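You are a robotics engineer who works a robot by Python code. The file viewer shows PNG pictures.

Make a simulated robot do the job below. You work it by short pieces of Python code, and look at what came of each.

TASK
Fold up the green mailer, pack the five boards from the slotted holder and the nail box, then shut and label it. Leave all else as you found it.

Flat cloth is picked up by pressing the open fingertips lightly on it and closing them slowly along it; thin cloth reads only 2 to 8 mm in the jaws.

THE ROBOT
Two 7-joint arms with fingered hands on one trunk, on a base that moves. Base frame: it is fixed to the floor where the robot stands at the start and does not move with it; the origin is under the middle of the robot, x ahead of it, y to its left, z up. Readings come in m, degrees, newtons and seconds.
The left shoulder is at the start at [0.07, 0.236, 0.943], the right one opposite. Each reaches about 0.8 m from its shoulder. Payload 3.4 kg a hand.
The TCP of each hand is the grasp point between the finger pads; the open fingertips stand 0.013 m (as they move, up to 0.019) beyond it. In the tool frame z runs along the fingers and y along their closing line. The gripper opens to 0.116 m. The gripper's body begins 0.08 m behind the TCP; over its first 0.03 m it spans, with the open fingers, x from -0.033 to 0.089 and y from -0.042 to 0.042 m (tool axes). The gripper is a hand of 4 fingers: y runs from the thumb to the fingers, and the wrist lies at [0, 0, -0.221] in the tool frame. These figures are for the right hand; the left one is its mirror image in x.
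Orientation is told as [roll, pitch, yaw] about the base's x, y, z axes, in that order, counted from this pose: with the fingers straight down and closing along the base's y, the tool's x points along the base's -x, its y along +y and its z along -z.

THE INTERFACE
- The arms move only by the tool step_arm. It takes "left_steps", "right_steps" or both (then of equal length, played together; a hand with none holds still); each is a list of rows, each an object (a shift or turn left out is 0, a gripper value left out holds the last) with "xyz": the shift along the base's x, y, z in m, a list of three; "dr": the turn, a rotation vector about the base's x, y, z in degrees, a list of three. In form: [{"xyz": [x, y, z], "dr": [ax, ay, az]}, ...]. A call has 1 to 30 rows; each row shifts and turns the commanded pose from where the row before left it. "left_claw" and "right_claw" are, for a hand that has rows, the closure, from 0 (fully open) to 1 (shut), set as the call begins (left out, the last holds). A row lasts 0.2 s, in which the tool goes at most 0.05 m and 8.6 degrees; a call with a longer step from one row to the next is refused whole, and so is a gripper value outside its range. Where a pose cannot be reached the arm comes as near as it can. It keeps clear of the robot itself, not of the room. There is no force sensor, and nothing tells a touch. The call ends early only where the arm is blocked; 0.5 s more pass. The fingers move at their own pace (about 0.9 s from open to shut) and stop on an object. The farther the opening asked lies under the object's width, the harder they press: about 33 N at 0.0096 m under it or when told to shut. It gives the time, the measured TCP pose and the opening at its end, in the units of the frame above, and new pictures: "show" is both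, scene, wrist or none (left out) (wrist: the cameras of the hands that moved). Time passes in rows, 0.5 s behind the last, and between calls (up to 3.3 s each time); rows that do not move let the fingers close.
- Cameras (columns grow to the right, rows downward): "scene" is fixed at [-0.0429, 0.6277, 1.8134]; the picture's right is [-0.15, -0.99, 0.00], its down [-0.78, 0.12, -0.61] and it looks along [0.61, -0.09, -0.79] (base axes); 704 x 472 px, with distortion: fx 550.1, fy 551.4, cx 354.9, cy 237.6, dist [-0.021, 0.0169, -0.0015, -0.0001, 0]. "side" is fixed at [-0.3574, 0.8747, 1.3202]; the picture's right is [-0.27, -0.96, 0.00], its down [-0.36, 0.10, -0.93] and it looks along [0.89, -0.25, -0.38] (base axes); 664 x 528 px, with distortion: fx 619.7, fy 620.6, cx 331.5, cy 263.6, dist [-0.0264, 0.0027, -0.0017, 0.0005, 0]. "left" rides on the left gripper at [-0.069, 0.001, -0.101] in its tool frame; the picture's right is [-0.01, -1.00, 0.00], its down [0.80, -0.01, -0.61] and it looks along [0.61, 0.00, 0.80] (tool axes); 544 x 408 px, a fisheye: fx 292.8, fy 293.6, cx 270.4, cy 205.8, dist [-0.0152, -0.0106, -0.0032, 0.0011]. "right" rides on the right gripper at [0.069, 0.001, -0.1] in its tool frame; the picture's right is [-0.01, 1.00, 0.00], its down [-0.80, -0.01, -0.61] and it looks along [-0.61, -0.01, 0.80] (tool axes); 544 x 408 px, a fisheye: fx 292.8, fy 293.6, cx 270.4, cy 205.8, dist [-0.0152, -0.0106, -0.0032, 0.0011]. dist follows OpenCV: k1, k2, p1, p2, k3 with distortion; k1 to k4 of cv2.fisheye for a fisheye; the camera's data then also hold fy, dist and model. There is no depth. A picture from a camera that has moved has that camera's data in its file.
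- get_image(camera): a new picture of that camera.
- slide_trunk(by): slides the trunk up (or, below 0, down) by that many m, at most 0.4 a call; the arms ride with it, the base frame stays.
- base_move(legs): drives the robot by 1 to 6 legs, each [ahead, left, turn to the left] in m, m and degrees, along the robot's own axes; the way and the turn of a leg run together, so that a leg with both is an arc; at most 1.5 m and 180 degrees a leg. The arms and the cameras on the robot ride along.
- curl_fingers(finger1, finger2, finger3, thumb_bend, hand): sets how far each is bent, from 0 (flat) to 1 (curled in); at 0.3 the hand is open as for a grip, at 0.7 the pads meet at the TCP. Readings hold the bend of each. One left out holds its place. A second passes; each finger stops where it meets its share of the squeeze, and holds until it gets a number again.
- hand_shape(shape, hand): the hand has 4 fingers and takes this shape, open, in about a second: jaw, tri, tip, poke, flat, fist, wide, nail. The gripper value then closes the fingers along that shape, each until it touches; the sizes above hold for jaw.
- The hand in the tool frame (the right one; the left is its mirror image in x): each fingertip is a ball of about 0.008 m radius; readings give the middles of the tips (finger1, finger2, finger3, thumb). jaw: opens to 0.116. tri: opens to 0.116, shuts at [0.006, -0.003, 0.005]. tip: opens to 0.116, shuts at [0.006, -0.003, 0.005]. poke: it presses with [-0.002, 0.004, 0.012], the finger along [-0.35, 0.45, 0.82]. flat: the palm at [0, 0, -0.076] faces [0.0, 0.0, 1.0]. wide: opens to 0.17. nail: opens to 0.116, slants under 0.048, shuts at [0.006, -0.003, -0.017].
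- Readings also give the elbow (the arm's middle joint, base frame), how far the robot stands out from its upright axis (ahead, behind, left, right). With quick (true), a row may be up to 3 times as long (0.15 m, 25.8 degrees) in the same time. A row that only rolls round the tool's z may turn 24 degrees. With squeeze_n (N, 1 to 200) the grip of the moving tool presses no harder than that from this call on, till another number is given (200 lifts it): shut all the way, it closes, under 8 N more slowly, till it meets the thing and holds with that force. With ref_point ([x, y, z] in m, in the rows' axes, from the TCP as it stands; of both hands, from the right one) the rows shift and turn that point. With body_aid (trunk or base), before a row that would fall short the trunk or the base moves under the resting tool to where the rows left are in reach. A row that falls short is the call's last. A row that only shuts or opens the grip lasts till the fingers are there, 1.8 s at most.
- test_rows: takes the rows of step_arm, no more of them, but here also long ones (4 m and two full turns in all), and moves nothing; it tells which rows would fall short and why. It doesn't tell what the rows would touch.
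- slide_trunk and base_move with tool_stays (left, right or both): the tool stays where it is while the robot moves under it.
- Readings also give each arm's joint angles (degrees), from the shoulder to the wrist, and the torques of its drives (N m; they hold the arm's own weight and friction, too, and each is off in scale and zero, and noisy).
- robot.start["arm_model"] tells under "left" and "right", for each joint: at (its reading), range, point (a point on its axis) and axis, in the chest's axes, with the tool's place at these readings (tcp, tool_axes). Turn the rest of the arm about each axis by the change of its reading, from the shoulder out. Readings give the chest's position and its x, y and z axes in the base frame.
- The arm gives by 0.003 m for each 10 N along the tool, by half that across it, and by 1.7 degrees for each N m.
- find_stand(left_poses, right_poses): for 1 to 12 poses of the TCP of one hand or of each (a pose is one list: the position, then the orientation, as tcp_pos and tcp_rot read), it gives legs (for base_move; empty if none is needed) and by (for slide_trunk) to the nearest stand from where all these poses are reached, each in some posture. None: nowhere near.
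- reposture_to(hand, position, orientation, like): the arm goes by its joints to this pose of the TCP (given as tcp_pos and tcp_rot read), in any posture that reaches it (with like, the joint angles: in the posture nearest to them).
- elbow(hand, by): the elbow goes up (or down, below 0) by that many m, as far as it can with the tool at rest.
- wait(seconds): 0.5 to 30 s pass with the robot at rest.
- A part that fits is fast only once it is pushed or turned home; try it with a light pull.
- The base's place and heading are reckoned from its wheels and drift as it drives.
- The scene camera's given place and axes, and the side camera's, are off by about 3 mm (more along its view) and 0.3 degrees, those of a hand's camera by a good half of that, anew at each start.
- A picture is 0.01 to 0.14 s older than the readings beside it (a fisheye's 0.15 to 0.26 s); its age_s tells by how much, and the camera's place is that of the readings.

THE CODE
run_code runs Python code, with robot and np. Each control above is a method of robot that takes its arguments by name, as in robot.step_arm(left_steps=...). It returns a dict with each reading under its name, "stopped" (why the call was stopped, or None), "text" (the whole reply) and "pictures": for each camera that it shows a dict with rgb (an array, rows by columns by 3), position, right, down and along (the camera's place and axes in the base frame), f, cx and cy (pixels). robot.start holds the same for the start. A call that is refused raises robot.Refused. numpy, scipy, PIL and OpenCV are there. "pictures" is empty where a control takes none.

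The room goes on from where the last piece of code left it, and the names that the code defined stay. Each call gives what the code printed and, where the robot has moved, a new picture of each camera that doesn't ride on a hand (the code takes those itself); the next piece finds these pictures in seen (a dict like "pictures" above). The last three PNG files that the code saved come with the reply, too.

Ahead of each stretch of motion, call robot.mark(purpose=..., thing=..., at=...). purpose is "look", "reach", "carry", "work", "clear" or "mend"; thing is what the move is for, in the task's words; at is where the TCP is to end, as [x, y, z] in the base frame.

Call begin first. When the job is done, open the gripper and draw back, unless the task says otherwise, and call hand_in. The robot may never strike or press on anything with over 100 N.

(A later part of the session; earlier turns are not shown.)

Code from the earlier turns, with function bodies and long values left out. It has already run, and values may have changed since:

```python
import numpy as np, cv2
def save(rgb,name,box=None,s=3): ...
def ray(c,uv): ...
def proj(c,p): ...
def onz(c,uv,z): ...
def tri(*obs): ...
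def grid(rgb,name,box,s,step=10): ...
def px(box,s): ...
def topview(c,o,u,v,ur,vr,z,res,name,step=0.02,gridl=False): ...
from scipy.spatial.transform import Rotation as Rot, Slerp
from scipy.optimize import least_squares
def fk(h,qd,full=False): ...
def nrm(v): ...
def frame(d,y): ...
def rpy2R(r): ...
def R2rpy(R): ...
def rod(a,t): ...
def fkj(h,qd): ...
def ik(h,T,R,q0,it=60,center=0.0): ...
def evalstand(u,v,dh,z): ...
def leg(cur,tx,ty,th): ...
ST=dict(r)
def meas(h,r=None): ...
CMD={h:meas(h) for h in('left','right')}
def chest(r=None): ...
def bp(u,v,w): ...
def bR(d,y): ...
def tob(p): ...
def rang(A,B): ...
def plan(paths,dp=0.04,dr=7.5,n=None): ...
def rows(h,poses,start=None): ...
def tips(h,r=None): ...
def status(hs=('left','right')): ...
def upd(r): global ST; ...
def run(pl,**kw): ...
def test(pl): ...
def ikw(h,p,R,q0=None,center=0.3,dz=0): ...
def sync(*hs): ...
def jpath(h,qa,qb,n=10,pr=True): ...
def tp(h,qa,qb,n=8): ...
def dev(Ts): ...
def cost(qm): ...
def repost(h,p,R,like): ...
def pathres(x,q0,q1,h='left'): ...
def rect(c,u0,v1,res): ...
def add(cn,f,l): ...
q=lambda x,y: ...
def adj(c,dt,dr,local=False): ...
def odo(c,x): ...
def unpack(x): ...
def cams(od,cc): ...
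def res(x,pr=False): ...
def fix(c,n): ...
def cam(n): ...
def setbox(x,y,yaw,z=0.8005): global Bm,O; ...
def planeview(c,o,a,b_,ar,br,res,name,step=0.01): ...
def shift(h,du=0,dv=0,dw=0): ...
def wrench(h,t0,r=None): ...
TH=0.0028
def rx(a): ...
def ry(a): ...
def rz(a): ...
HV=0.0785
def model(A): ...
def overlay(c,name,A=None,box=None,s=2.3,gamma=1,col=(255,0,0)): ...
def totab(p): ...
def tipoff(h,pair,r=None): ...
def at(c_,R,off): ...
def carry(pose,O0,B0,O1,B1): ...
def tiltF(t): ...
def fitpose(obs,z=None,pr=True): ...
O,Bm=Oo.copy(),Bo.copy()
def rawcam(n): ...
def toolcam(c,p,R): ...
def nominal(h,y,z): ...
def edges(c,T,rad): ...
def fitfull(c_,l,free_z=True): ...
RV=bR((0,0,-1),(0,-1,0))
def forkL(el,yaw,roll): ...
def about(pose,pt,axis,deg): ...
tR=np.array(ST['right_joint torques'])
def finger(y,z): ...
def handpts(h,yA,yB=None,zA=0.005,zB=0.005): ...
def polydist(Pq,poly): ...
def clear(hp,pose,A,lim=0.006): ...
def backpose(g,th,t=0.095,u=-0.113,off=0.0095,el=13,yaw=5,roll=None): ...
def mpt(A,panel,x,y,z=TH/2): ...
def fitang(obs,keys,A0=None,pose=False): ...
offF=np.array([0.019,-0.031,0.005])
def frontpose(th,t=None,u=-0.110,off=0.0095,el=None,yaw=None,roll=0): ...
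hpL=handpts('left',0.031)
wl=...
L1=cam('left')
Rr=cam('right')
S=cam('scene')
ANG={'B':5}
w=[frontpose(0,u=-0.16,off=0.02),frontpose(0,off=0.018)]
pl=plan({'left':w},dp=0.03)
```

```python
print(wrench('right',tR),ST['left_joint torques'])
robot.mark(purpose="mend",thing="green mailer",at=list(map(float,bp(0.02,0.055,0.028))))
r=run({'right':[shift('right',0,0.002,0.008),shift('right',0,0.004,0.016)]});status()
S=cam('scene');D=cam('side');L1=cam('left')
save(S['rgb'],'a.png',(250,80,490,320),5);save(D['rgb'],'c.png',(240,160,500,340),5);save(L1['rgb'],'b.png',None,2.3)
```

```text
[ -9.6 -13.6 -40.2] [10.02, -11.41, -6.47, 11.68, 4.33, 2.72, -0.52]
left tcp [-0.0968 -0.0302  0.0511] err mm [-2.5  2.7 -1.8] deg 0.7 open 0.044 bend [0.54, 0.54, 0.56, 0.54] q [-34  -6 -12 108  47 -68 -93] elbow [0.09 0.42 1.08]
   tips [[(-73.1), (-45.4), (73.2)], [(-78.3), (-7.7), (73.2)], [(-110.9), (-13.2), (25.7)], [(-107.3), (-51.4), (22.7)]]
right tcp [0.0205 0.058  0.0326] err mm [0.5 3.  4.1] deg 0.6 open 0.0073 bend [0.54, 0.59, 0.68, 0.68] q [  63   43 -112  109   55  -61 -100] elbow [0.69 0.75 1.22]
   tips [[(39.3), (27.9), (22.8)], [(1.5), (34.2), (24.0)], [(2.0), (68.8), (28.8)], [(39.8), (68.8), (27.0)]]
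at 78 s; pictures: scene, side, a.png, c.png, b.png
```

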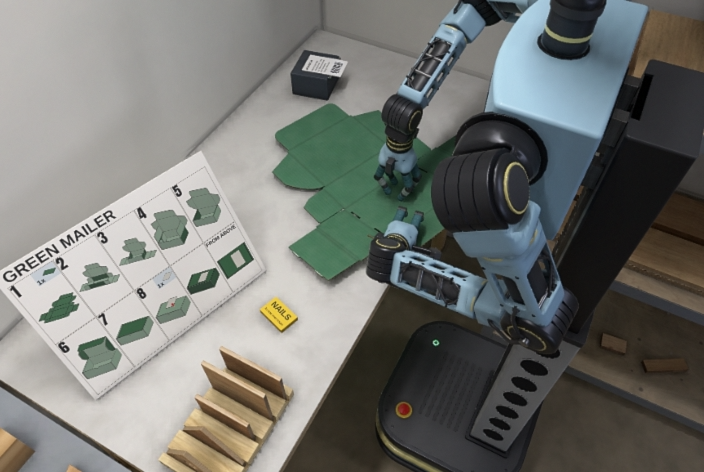

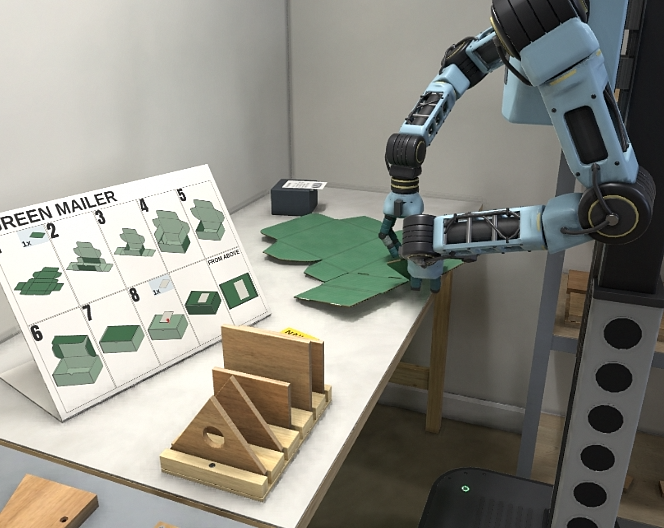

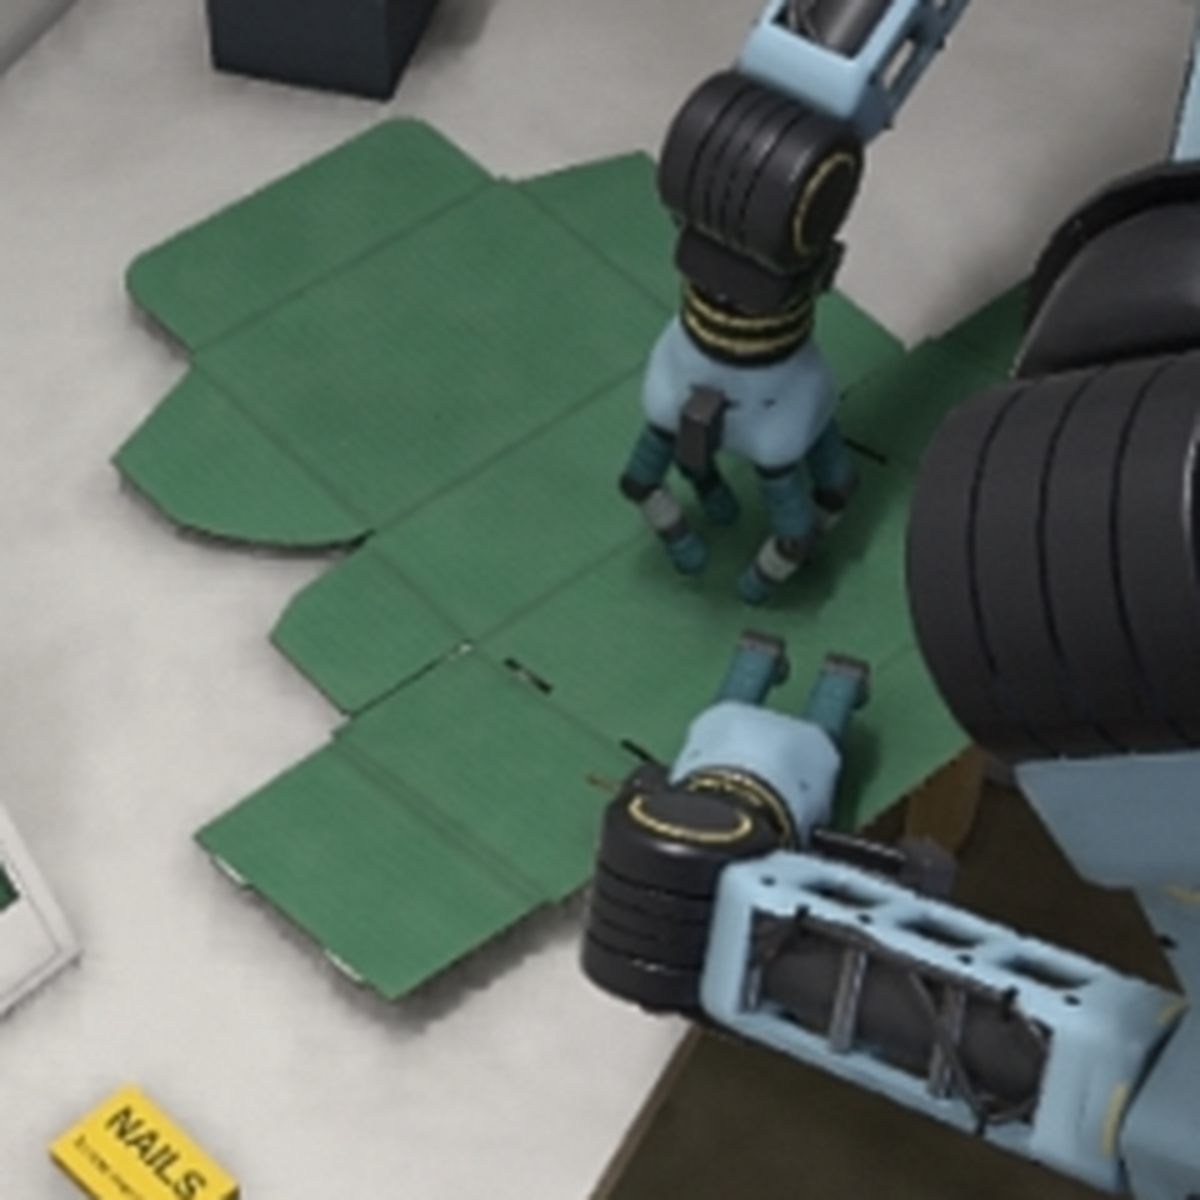

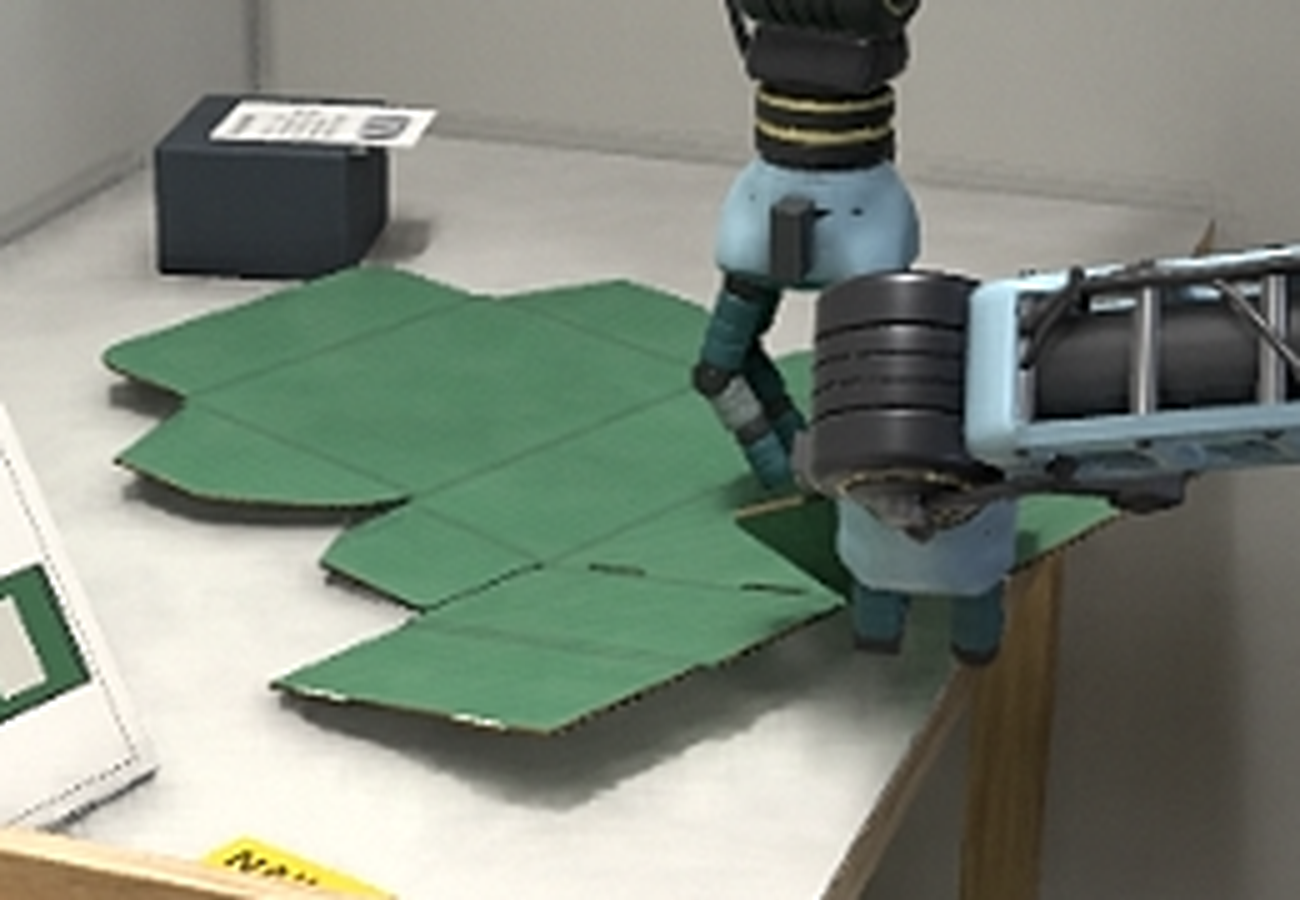

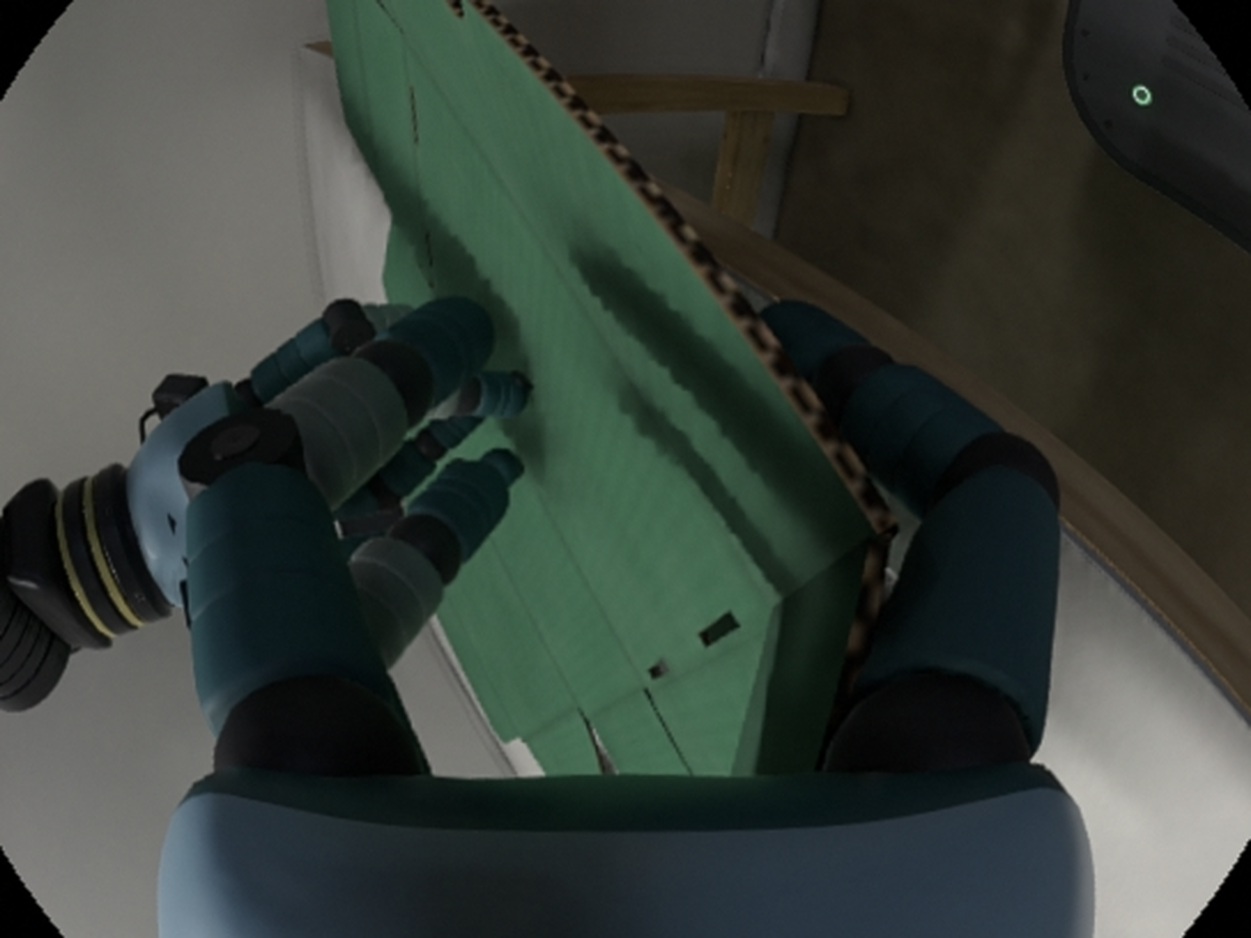

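```python
def fit6(obs,keys,A0):
    A=dict(A0)
    def f(x):
        B=dict(A,**dict(zip(keys,x)));o=O+Bm@x[-6:-3]/1000;M=Bm@rz(x[-1])@rx(x[-3])@ry(x[-2]);m=model(B)
        return np.concatenate([proj(c_,o+M@(m['T'+pn][0]@np.array([p[0],p[1],p[2] if len(p)>2 else TH])+m['T'+pn][1]))-np.array(uv) for c_,uv,pn,p in obs])
    s=least_squares(f,[A.get(k,0.) for k in keys]+[0]*6,loss='soft_l1');x=s.x;print(dict(zip(keys,x.round(1).tolist())),'shift',x[-6:-3].round(1),'pitch,roll,yaw',x[-3:].round(1),'res',f(x).round(1))
    return dict(A,**dict(zip(keys,map(float,x)))),O+Bm@x[-6:-3]/1000,Bm@rz(x[-1])@rx(x[-3])@ry(x[-2])
s4=px((250,80),5);d4=px((240,160),5)
obs=[(S,s4(195,836),'iL',(-.2905,.0725)),(S,s4(394,998),'iL',(-.2905,-.0725)),(S,s4(468,645),'base',(-.118,.08)),(S,s4(505,660),'base',(-.114,.058)),(S,s4(551,690),'base',(-.114,.0253)),(S,s4(622,742),'base',(-.114,-.0253)),(S,s4(886,461),'base',(.114,.0253)),
(S,s4(112,461),'dL',(-.182,.282)),(S,s4(190,357),'lid',(-.1095,.315)),(S,s4(503,177),'lid',(.1095,.315)),(S,s4(644,152),'dR',(.182,.282)),(S,s4(269,637),'eBL',(-.191,.143)),
(D,d4(270,684),'iL',(-.2905,.0725)),(D,d4(548,730),'iL',(-.2905,-.0725)),(D,d4(545,564),'base',(-.118,.08)),(D,d4(590,566),'base',(-.114,.058)),(D,d4(645,572),'base',(-.114,.0253)),(D,d4(741,586),'base',(-.114,-.0253)),(D,d4(806,591),'base',(-.114,-.058)),(D,d4(113,460),'dL',(-.182,.282)),(D,d4(628,280),'dR',(.182,.282)),(D,d4(735,516),'eFL',(-.190,-.084)),
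(L1,q(779,600),'base',(-.1165,-.0785)),(L1,q(873,535),'F',(-.1165,-.161)),(L1,q(737,619),'base',(-.114,-.058)),(L1,q(702,638),'base',(-.114,-.0253)),(L1,q(406,32),'base',(.1165,-.0785)),(L1,q(470,0),'F',(-.011,-.161))]
A6,O6,B6=fit6(obs,['B','lid','F','eFL','oL'],{'B':5,'eFL':60})
```

```text
{'B': 14.3, 'lid': -2.3, 'F': 15.2, 'eFL': 44.4, 'oL': 1.6} shift [ 8.4 31.3 13.4] pitch,roll,yaw [ -9.4  -0.2 -20.4] res [-0.9 -0.6 -1.2  1.1  0.2 -0.4 -0.1  0.  -0.3  0.4 -0.2  0.3  0.2  0.4  0.2 -0.  -0.3  0.2  0.8 -0.3  0.  -0.3  0.1 -0.  -0.7 -0.7 -0.8  0.9 -0.5
 -0.4 -0.6 -0.2  0.2  0.3  0.1  0.2 -0.1  1.   0.8  0.3 -0.5 -0.1 -0.1 -0.  -3.4  2.5  0.2 -0.2  0.1 -1.8  0.7 -0.3  1.6  3.  -1.4 -0.9]
at 78 s; pictures: none, as the robot has not moved
```

```python
def setflat(O6,B6):
    hb=O6+B6@np.array([0,HV,0]);yaw=np.degrees(np.arctan2(B6[1,0],B6[0,0]));setbox(0,0,yaw);n=hb-Bm[:,1]*HV;setbox(n[0],n[1],yaw)
setflat(O6,B6);print(totab(O))
ANG=dict(A6,pitch=-9.4,edge=HV)
RH=bR((0,0,-1),(-1,0,0))
Rm=Slerp([0,1],Rot.from_matrix([CMD['right'][1],RH]))
wr=[shift('right',0,0,0.02),(bp(0.01,0.035,0.052),Rm(0.6).as_matrix()),(bp(0.005,0.04,0.045),RH),(bp(0.005,0.04,0.034),RH)]
pl=plan({'right':wr});test(pl)
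robot.mark(purpose="mend",thing="green mailer floor (hold it down)",at=list(map(float,bp(0.005,0.04,0.008))))
r=run({'right':pl['right'][:3]});r=run({'right':pl['right'][3:]},right_claw=0.15);status();tR=np.array(ST['right_joint torques'])
overlay(cam('side'),'c.png',box=(240,140,520,350),s=4.5);overlay(cam('right'),'b.png');overlay(cam('left'),'a.png')
```

```text
[0.4279 0.7869 0.8005]
every row is in reach
right fingertips at the last pose, as now bent (base frame): [[0.826, 0.392, 0.826], [0.862, 0.405, 0.827], [0.88, 0.376, 0.83], [0.847, 0.357, 0.83]]
left tcp [-0.0755 -0.0902  0.0512] err mm [-1.4  4.7 -1.7] deg 0.2 open 0.0457 bend [0.54, 0.54, 0.54, 0.54] q [-34  -6 -12 108  47 -68 -93] elbow [0.09 0.42 1.08]
   tips [[(-47.9), (-96.4), (73.1)], [(-65.7), (-62.8), (73.5)], [(-96.5), (-79.6), (22.5)], [(-79.6), (-112.6), (21.8)]]
right tcp [0.0057 0.0403 0.0347] err mm [0.7 0.3 0.7] deg 0.2 open 0.0991 bend [0.36, 0.36, 0.36, 0.36] q [ 49  46 -94 109  50 -69   2] elbow [0.7  0.71 1.18]
   tips [[(-51.9), (20.9), (29.4)], [(-50.8), (59.1), (30.2)], [(62.3), (58.6), (29.1)], [(62.6), (21.8), (29.0)]]
at 82 s; pictures: scene, side, c.png, b.png, a.png
```

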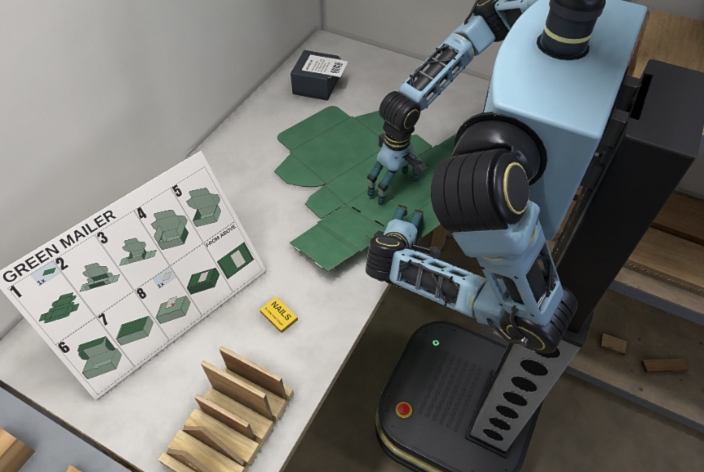

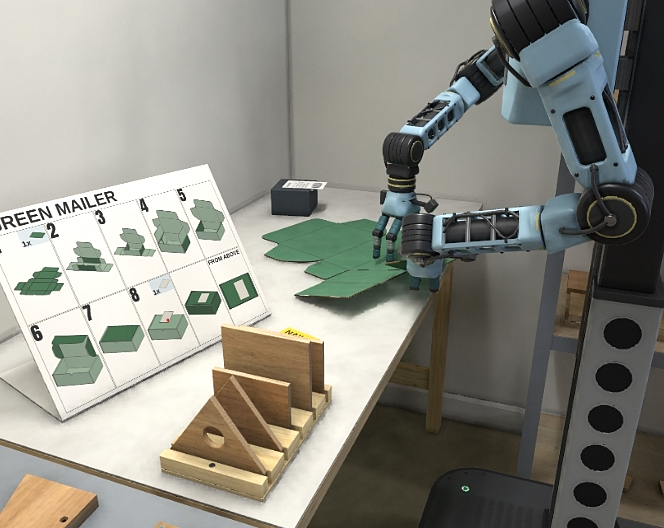

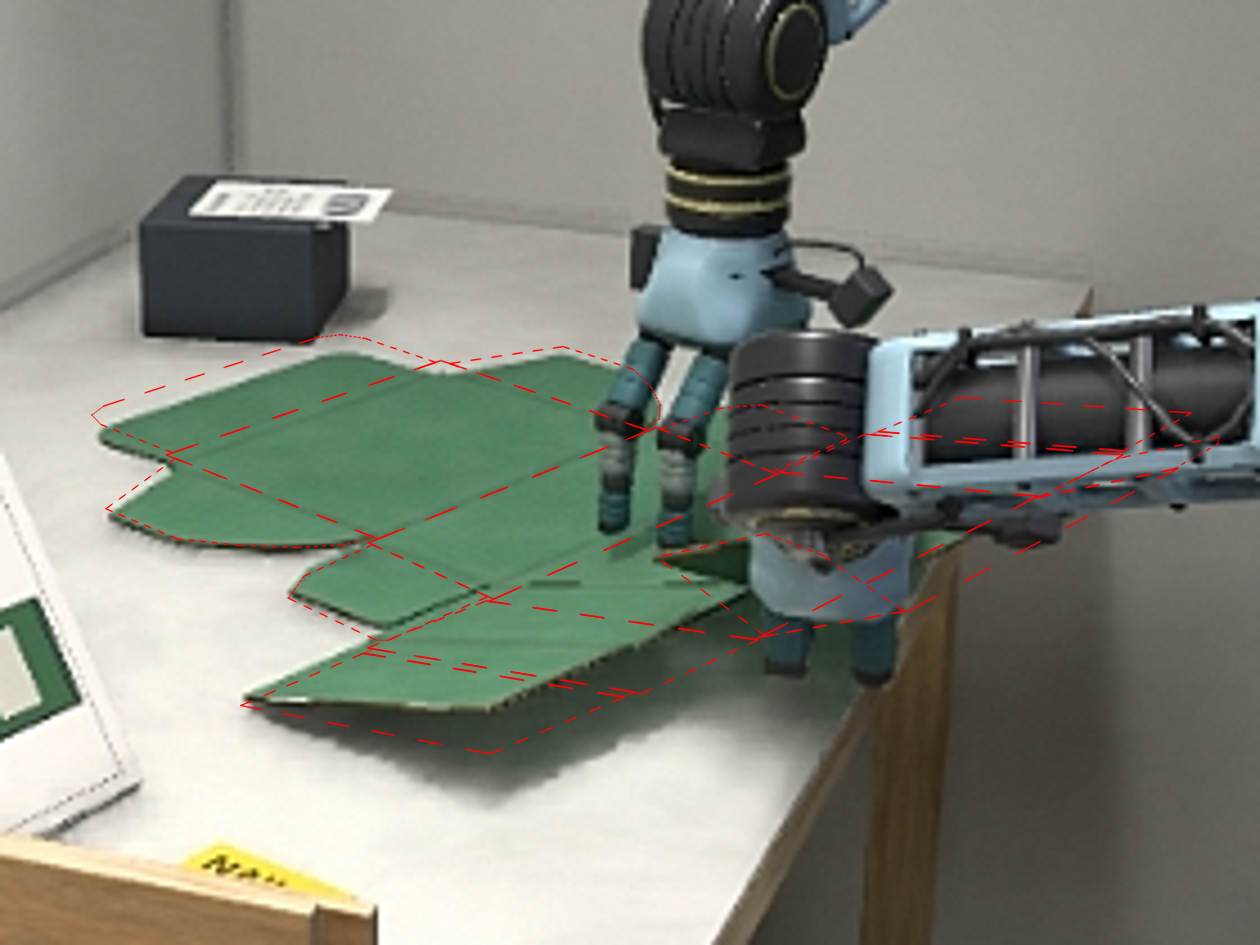

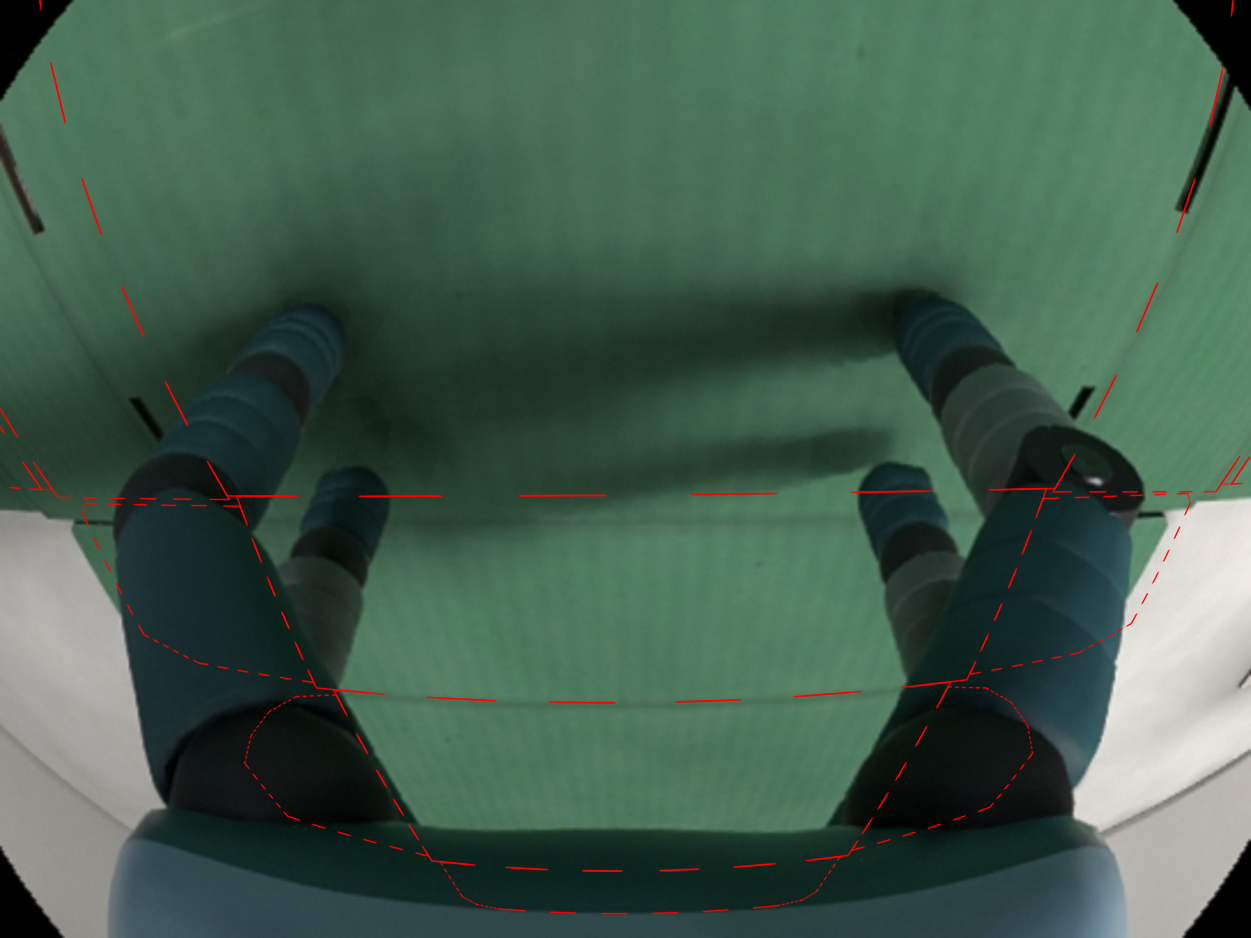

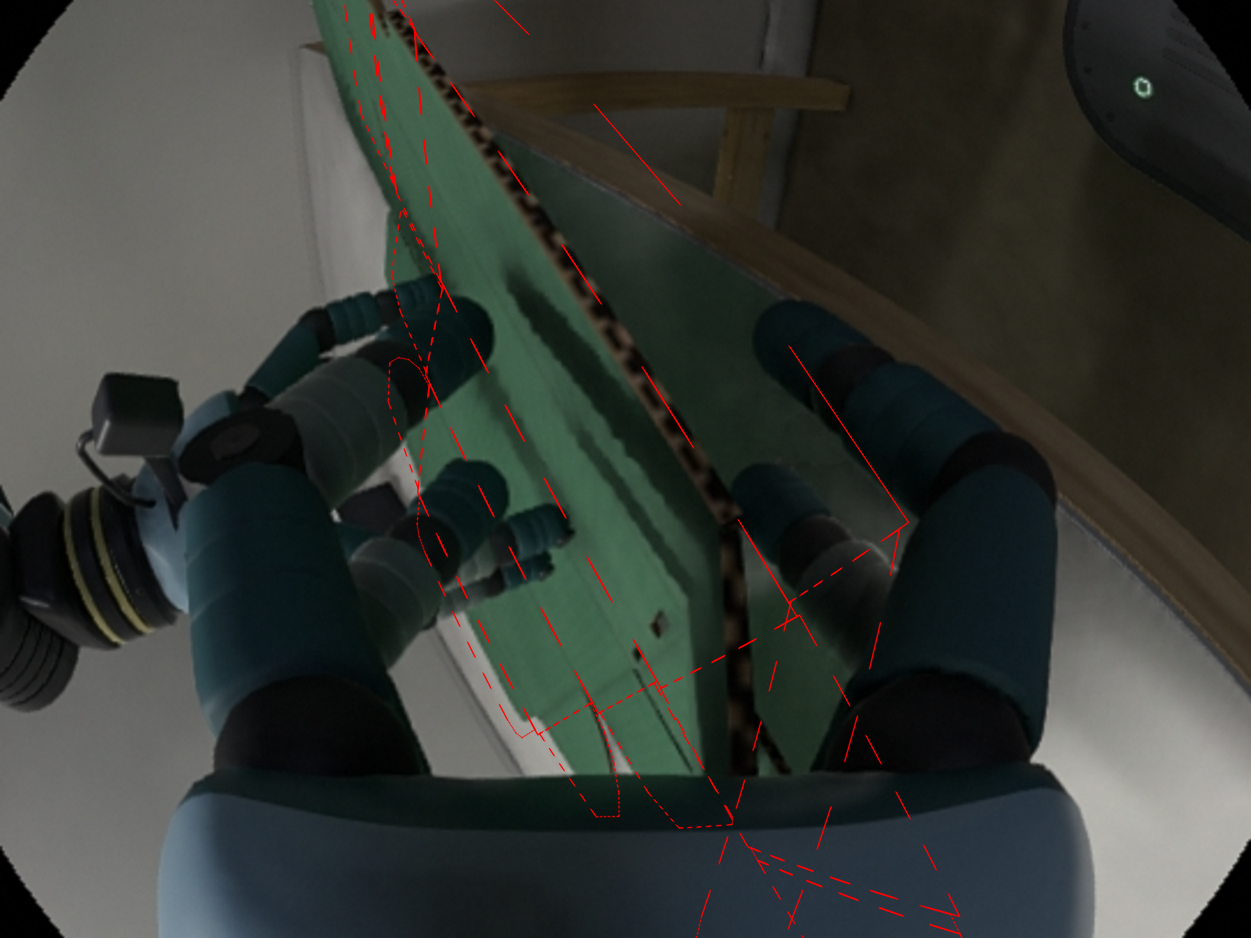

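```python
sync('left')
def frontpose(th,t=None,u=-0.092,off=0.0095,el=None,yaw=None,roll=0):
    t=0.064 if t is None else t
    el=np.interp(th,[25,110,160],[32,30,38]) if el is None else el
    yaw=np.interp(th,[25,100,150],[38,32,18]) if yaw is None else yaw
    c_=np.array([0,-HV,TH/2])+rx(-th)@np.array([u,-t,-off]);return at(c_,forkL(el,yaw,roll),offF)
RHold=(bp(0.005,0.04,0.0075),RH);hpR=handpts('right',0.057)
for th in(28,45,60,75,90,105,120,135,150,165):
    p=frontpose(th);print(th,totab(p[0]).round(3),clear(hpL,p,{'F':th,'B':5}),'|',clear(hpL,p,{'F':th,'B':5,'eFL':25}),'|',clear(hpR,RHold,{'F':th,'B':5}))
pl=plan({'left':[frontpose(28)],'right':[(bp(0.005,0.04,0.024),RH)]},n=3)
pl['left']+=[frontpose(28)]*2+[frontpose(th) for th in(36,48,60)];pl['right']+=[(bp(0.005,0.04,0.015),RH)]+[RHold]*4
test(pl)
robot.mark(purpose="mend",thing="green mailer front wall",at=list(map(float,frontpose(60)[0])))
tL=np.array(ST['left_joint torques'])
r=run(pl);status();print(wrench('right',tR),wrench('left',tL))
ANG={'F':60,'B':5,'eFL':20}
overlay(cam('side'),'c.png',box=(240,140,520,350),s=4.5);overlay(cam('right'),'b.png');overlay(cam('left'),'a.png')
```

```text
28 [0.309 0.675 0.853] F/f3tip 0, eFL/f3dist 3 | F/f3tip 0, eFL/f3dist 3 | base/f1tip -8, table/f1tip -5
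45 [0.312 0.683 0.869] F/f3tip 0 | F/f3tip 0 | base/f1tip -8, table/f1tip -5
60 [0.315 0.694 0.882] F/f3tip 0 | F/f3tip 0 | base/f1tip -8, table/f1tip -5
75 [0.32  0.707 0.89 ] F/f3tip 0 | F/f3tip 0 | base/f1tip -8, table/f1tip -5
90 [0.325 0.721 0.895] F/f3tip 0 | F/f3tip 0 | base/f1tip -8, table/f1tip -5
105 [0.331 0.737 0.896] F/f3tip 0 | F/f3tip 0 | base/f1tip -8, table/f1tip -5
120 [0.336 0.751 0.891] F/f3tip 0 | F/f3tip 0 | base/f1tip -8, table/f1tip -5
135 [0.341 0.764 0.882] F/f3tip 0 | F/f3tip 0 | base/f1tip -8, table/f1tip -5
150 [0.345 0.774 0.87 ] F/f3tip 0 | F/f3tip 0 | base/f1tip -8, table/f1tip -5
165 [0.349 0.782 0.855] F/f3tip 0 | F/f3tip 0 | base/f1tip -8, table/f1tip -5
every row is in reach
left fingertips at the last pose, as now bent (base frame): [[0.684, 0.33, 0.906], [0.7, 0.365, 0.906], [0.67, 0.378, 0.853], [0.655, 0.344, 0.852]]
right fingertips at the last pose, as now bent (base frame): [[0.812, 0.415, 0.803], [0.845, 0.434, 0.804], [0.904, 0.337, 0.803], [0.871, 0.317, 0.803]]
left tcp [-0.0734 -0.1302  0.08  ] err mm [-2.  -2.8 -1.2] deg 0.2 open 0.0461 bend [0.54, 0.54, 0.54, 0.54] q [-48  -5 -11 118  52 -63 -96] elbow [0.09 0.37 1.12]
   tips [[(-46.3), (-133.9), (103.1)], [(-68.0), (-102.6), (103.4)], [(-94.1), (-121.6), (49.9)], [(-73.6), (-152.1), (49.9)]]
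right tcp [0.0064 0.0401 0.013 ] err mm [1.4 0.1 5.5] deg 0.2 open 0.0986 bend [0.36, 0.36, 0.36, 0.36] q [ 47  44 -95 104  49 -67   2] elbow [0.7  0.71 1.17]
   tips [[(-51.2), (20.8), (7.7)], [(-51.3), (59.1), (9.5)], [(63.1), (58.4), (7.4)], [(64.7), (21.2), (7.7)]]
[ -1.1  -0.2 -17.8] [-0.  -3.9  8. ]
at 85 s; pictures: scene, side, c.png, b.png, a.png
```

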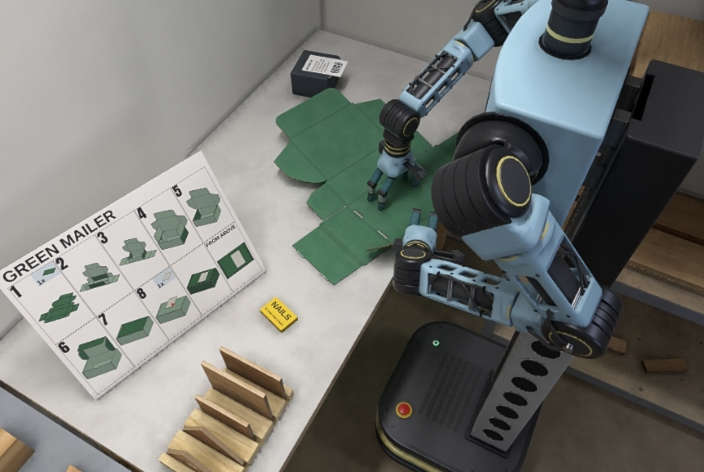

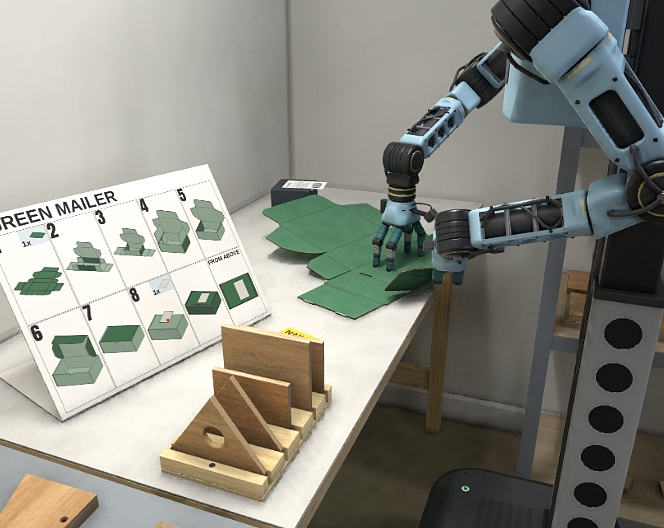

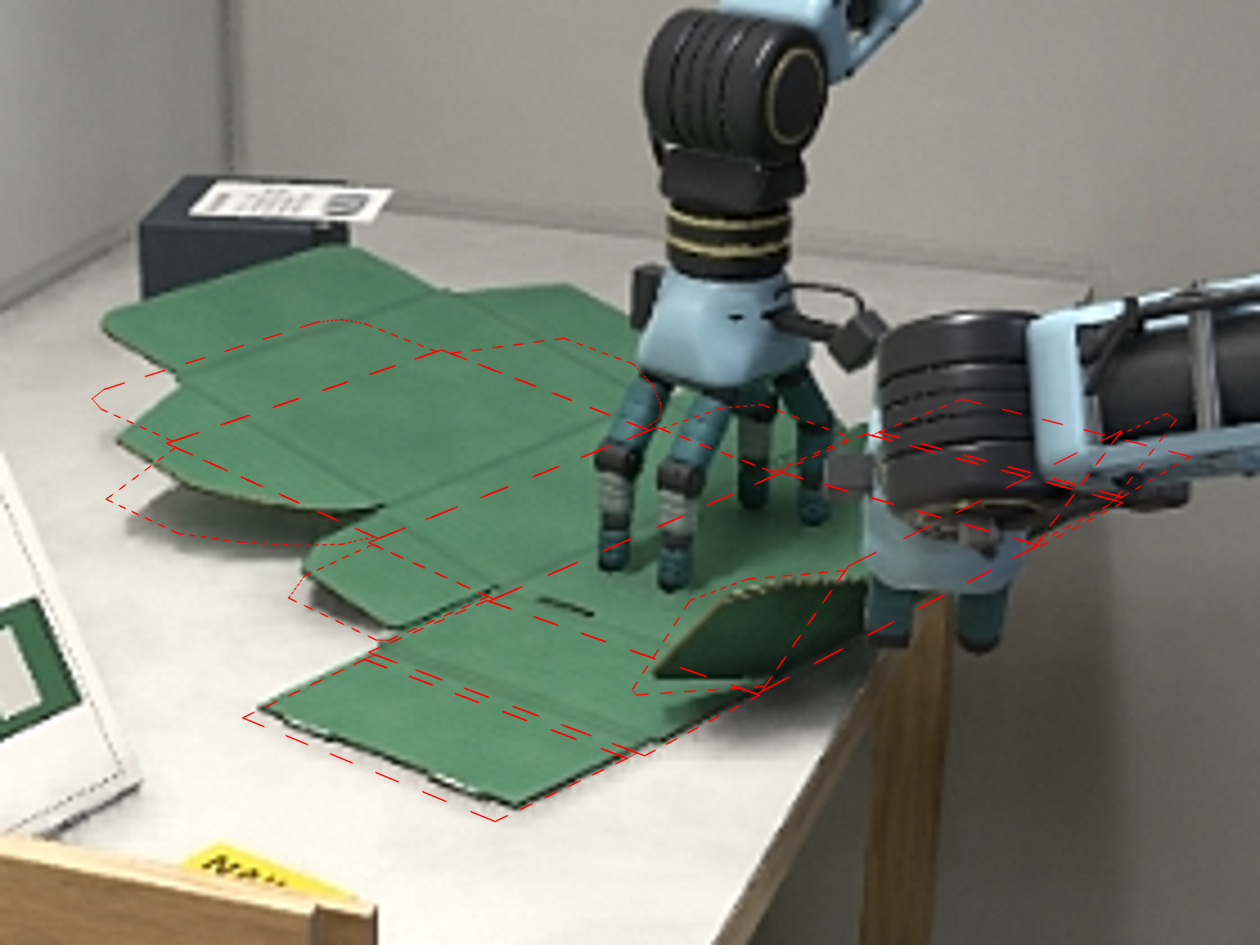

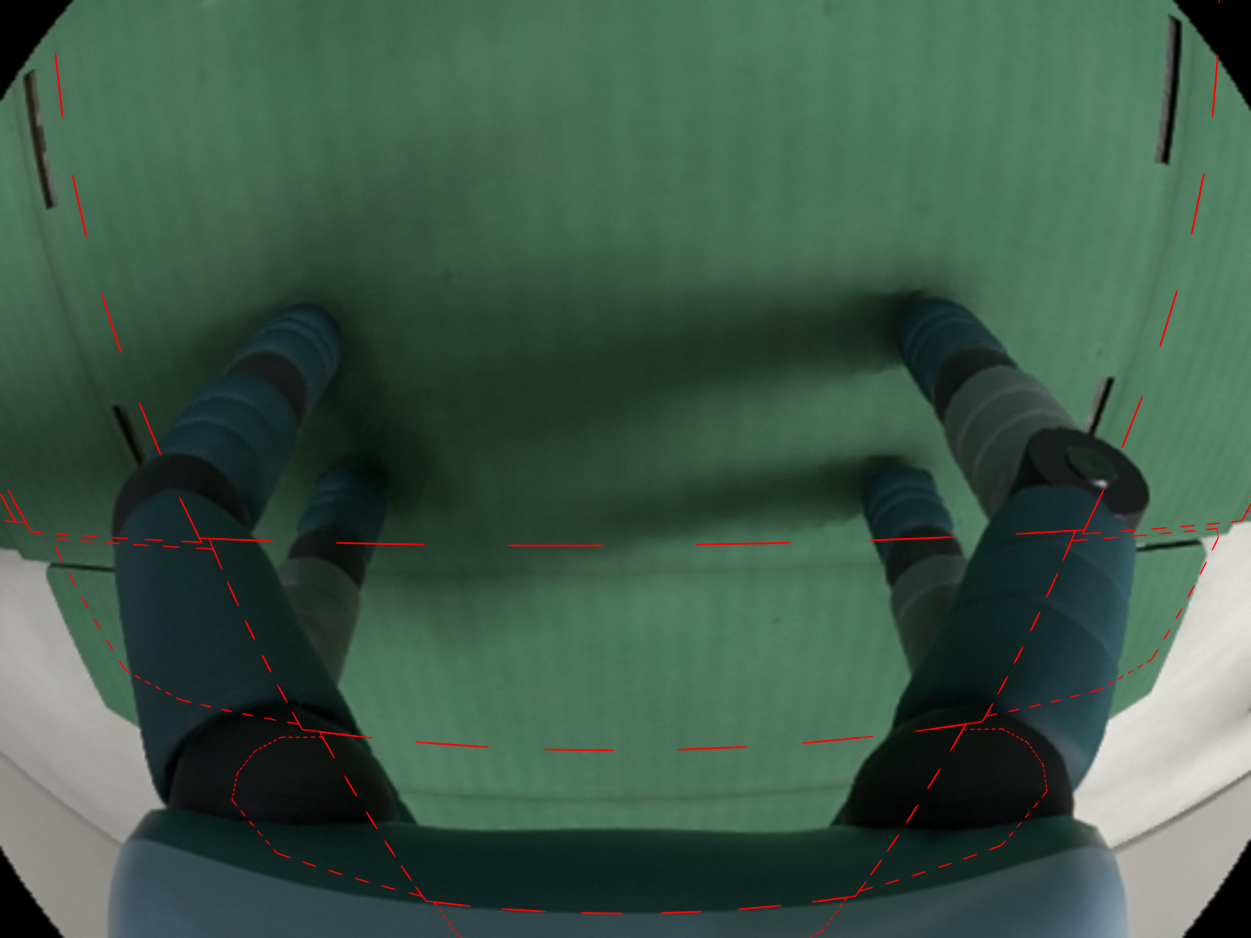

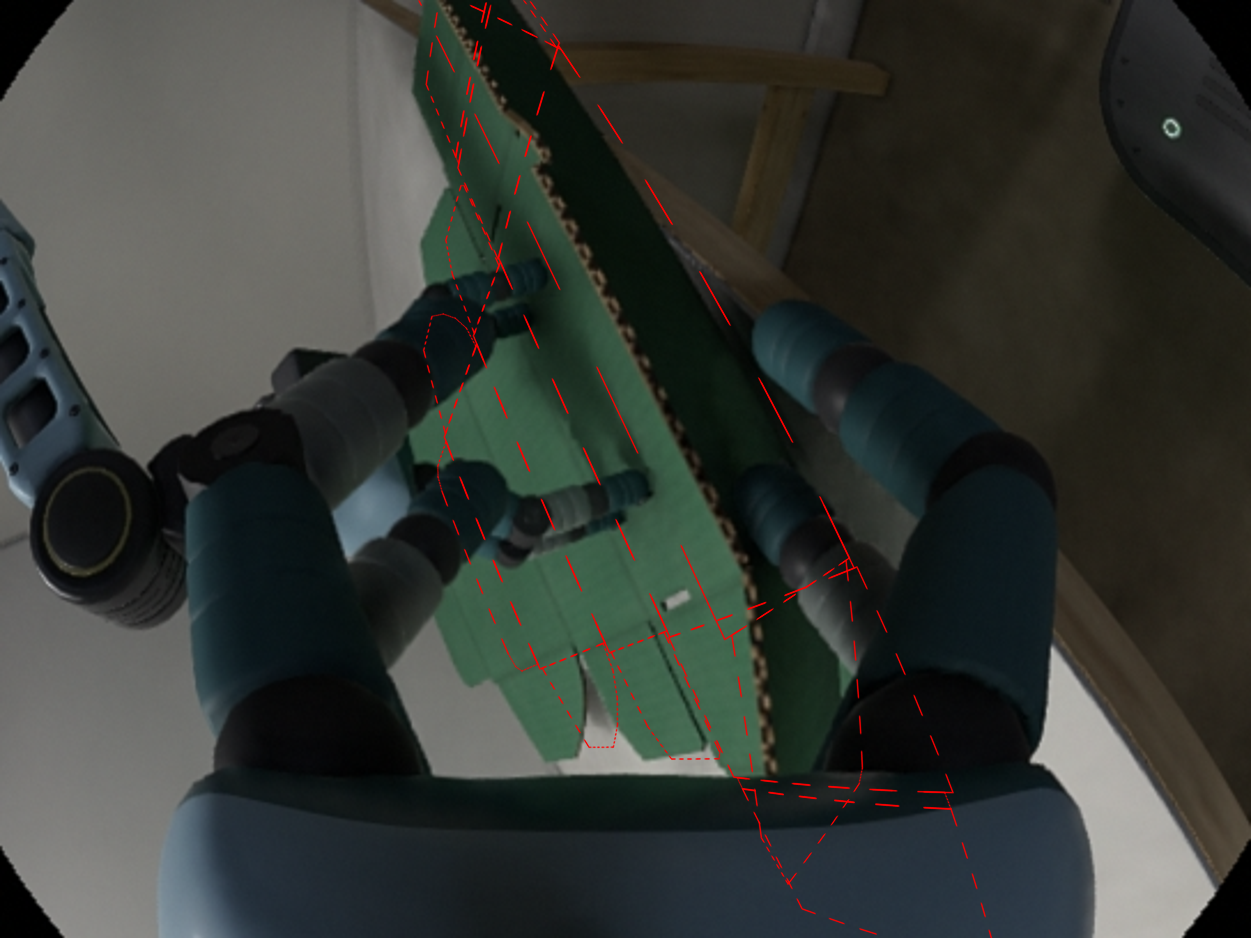

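```python
Rr=cam('right');D=cam('side');L1=cam('left')
d5=px((240,140),4.5)
obs=[(Rr,q(29,70),'base',(.114,-.058)),(Rr,q(51,209),'base',(.114,-.0253)),(Rr,q(117,404),'base',(.114,.0253)),(Rr,q(1174,15),'base',(-.114,-.058)),(Rr,q(1162,163),'base',(-.114,-.0253)),(Rr,q(1109,377),'base',(-.114,.0253)),
(D,d5(257,706),'iL',(-.2905,.0725)),(D,d5(516,803),'iL',(-.2905,-.0725)),(D,d5(116,440),'dL',(-.182,.282)),(D,d5(568,284),'dR',(.182,.282)),(D,d5(176,378),'lid',(-.1095,.315)),(D,d5(301,565),'eBL',(-.191,.143)),(D,d5(655,676),'eFL',(-.190,-.084)),(D,d5(735,592),'eFL',(-.168,-.155)),(L1,q(747,590),'F',(-.1165,-.161,TH/2)),(L1,q(548,160),'F',(-.011,-.161,TH/2))]
A6,O6,B6=fit6(obs,['B','lid','F','eFL'],ANG)
setflat(O6,B6);ANG=A6;print(totab(O),tips('left')[2] @ Bm-O@Bm)
```

```text
{'B': 15.6, 'lid': -4.1, 'F': 48.6, 'eFL': 17.4} shift [11.2  6.4  1.6] pitch,roll,yaw [-0.1 -0.2  0.9] res [ -0.1   0.2   0.3  -1.4  -0.4  -0.1   0.4   0.9  -0.1  -0.2  -0.   -0.2  -0.2  -0.3  -1.    0.3  -0.2  -0.2  -0.5  -0.3  -0.6   0.2  -0.3  -0.1
  -0.6   0.3  11.2  -0.7   0.5 -14.9  -2.    0.9]
[0.4406 0.7888 0.8005] [-0.1074 -0.1263  0.0499]
at 85 s; pictures: none, as the robot has not moved
```

```python
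sync('left')
pl={'left':[frontpose(th) for th in(56,68,81,94,107,120,133,146,157,165,169)]}
print(clear(handpts('right',0.057),meas('right'),{'F':169}),'|',clear(handpts('right',0.057),meas('right'),{'F':120}))
robot.mark(purpose="work",thing="green mailer front wall",at=list(map(float,pl['left'][-1][0])))
r=run({'left':pl['left'][:4]});status();print(wrench('right',tR),wrench('left',tL))
overlay(cam('side'),'a.png',dict(ANG,F=94),box=(240,140,520,350),s=4.5)
if abs(meas('right')[0][2]-CMD['right'][0][2])<0.008:
    r=run({'left':pl['left'][4:]});status();print(wrench('right',tR),wrench('left',tL))
ANG['F']=169
overlay(cam('side'),'c.png',box=(240,140,520,350),s=4.5);overlay(cam('left'),'b.png')
```

```text
base/thtip -3, F/thdist 1, table/thtip 1 | base/thtip -3, table/thtip 1
left tcp [-0.0693 -0.0936  0.0986] err mm [ 2.9 -0.1  3.4] deg 0.4 open 0.0457 bend [0.54, 0.54, 0.55, 0.54] q [-40  -6 -16 116  46 -64 -88] elbow [0.1 0.4 1.1]
   tips [[(-42.5), (-98.5), (121.9)], [(-63.0), (-66.4), (122.3)], [(-88.7), (-83.8), (70.3)], [(-70.0), (-115.2), (68.3)]]
right tcp [-0.0037  0.034   0.0127] err mm [1.9 0.3 5.2] deg 0.1 open 0.0987 bend [0.36, 0.36, 0.36, 0.36] q [ 47  44 -95 104  49 -67   2] elbow [0.7  0.71 1.17]
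   tips [[(-61.9), (16.3), (8.7)], [(-60.7), (54.0), (7.7)], [(53.2), (51.3), (7.3)], [(52.8), (14.9), (7.8)]]
[ -1.4  -0.8 -18.2] [1.6 3.4 1.8]
left tcp [-0.0725 -0.034   0.0571] err mm [-0.8 -3.2  6.7] deg 0.4 open 0.0439 bend [0.54, 0.54, 0.64, 0.54] q [-15  -6 -19  97  42 -74 -85] elbow [0.09 0.51 1.05]
   tips [[(-45.0), (-44.9), (77.3)], [(-56.4), (-8.6), (77.9)], [(-87.7), (-18.9), (41.9)], [(-82.7), (-55.8), (28.7)]]
right tcp [-0.0046  0.0356  0.0141] err mm [1.  1.9 6.6] deg 0.9 open 0.0992 bend [0.36, 0.36, 0.36, 0.36] q [ 47  44 -94 103  50 -66   1] elbow [0.7  0.72 1.17]
   tips [[(-61.8), (17.7), (8.9)], [(-62.3), (55.5), (9.9)], [(53.9), (52.2), (9.3)], [(51.3), (14.5), (10.1)]]
[ -5.1  -9.3 -18.6] [  6.3  23.6 -19.5]
at 89 s; pictures: scene, side, a.png, c.png, b.png
```

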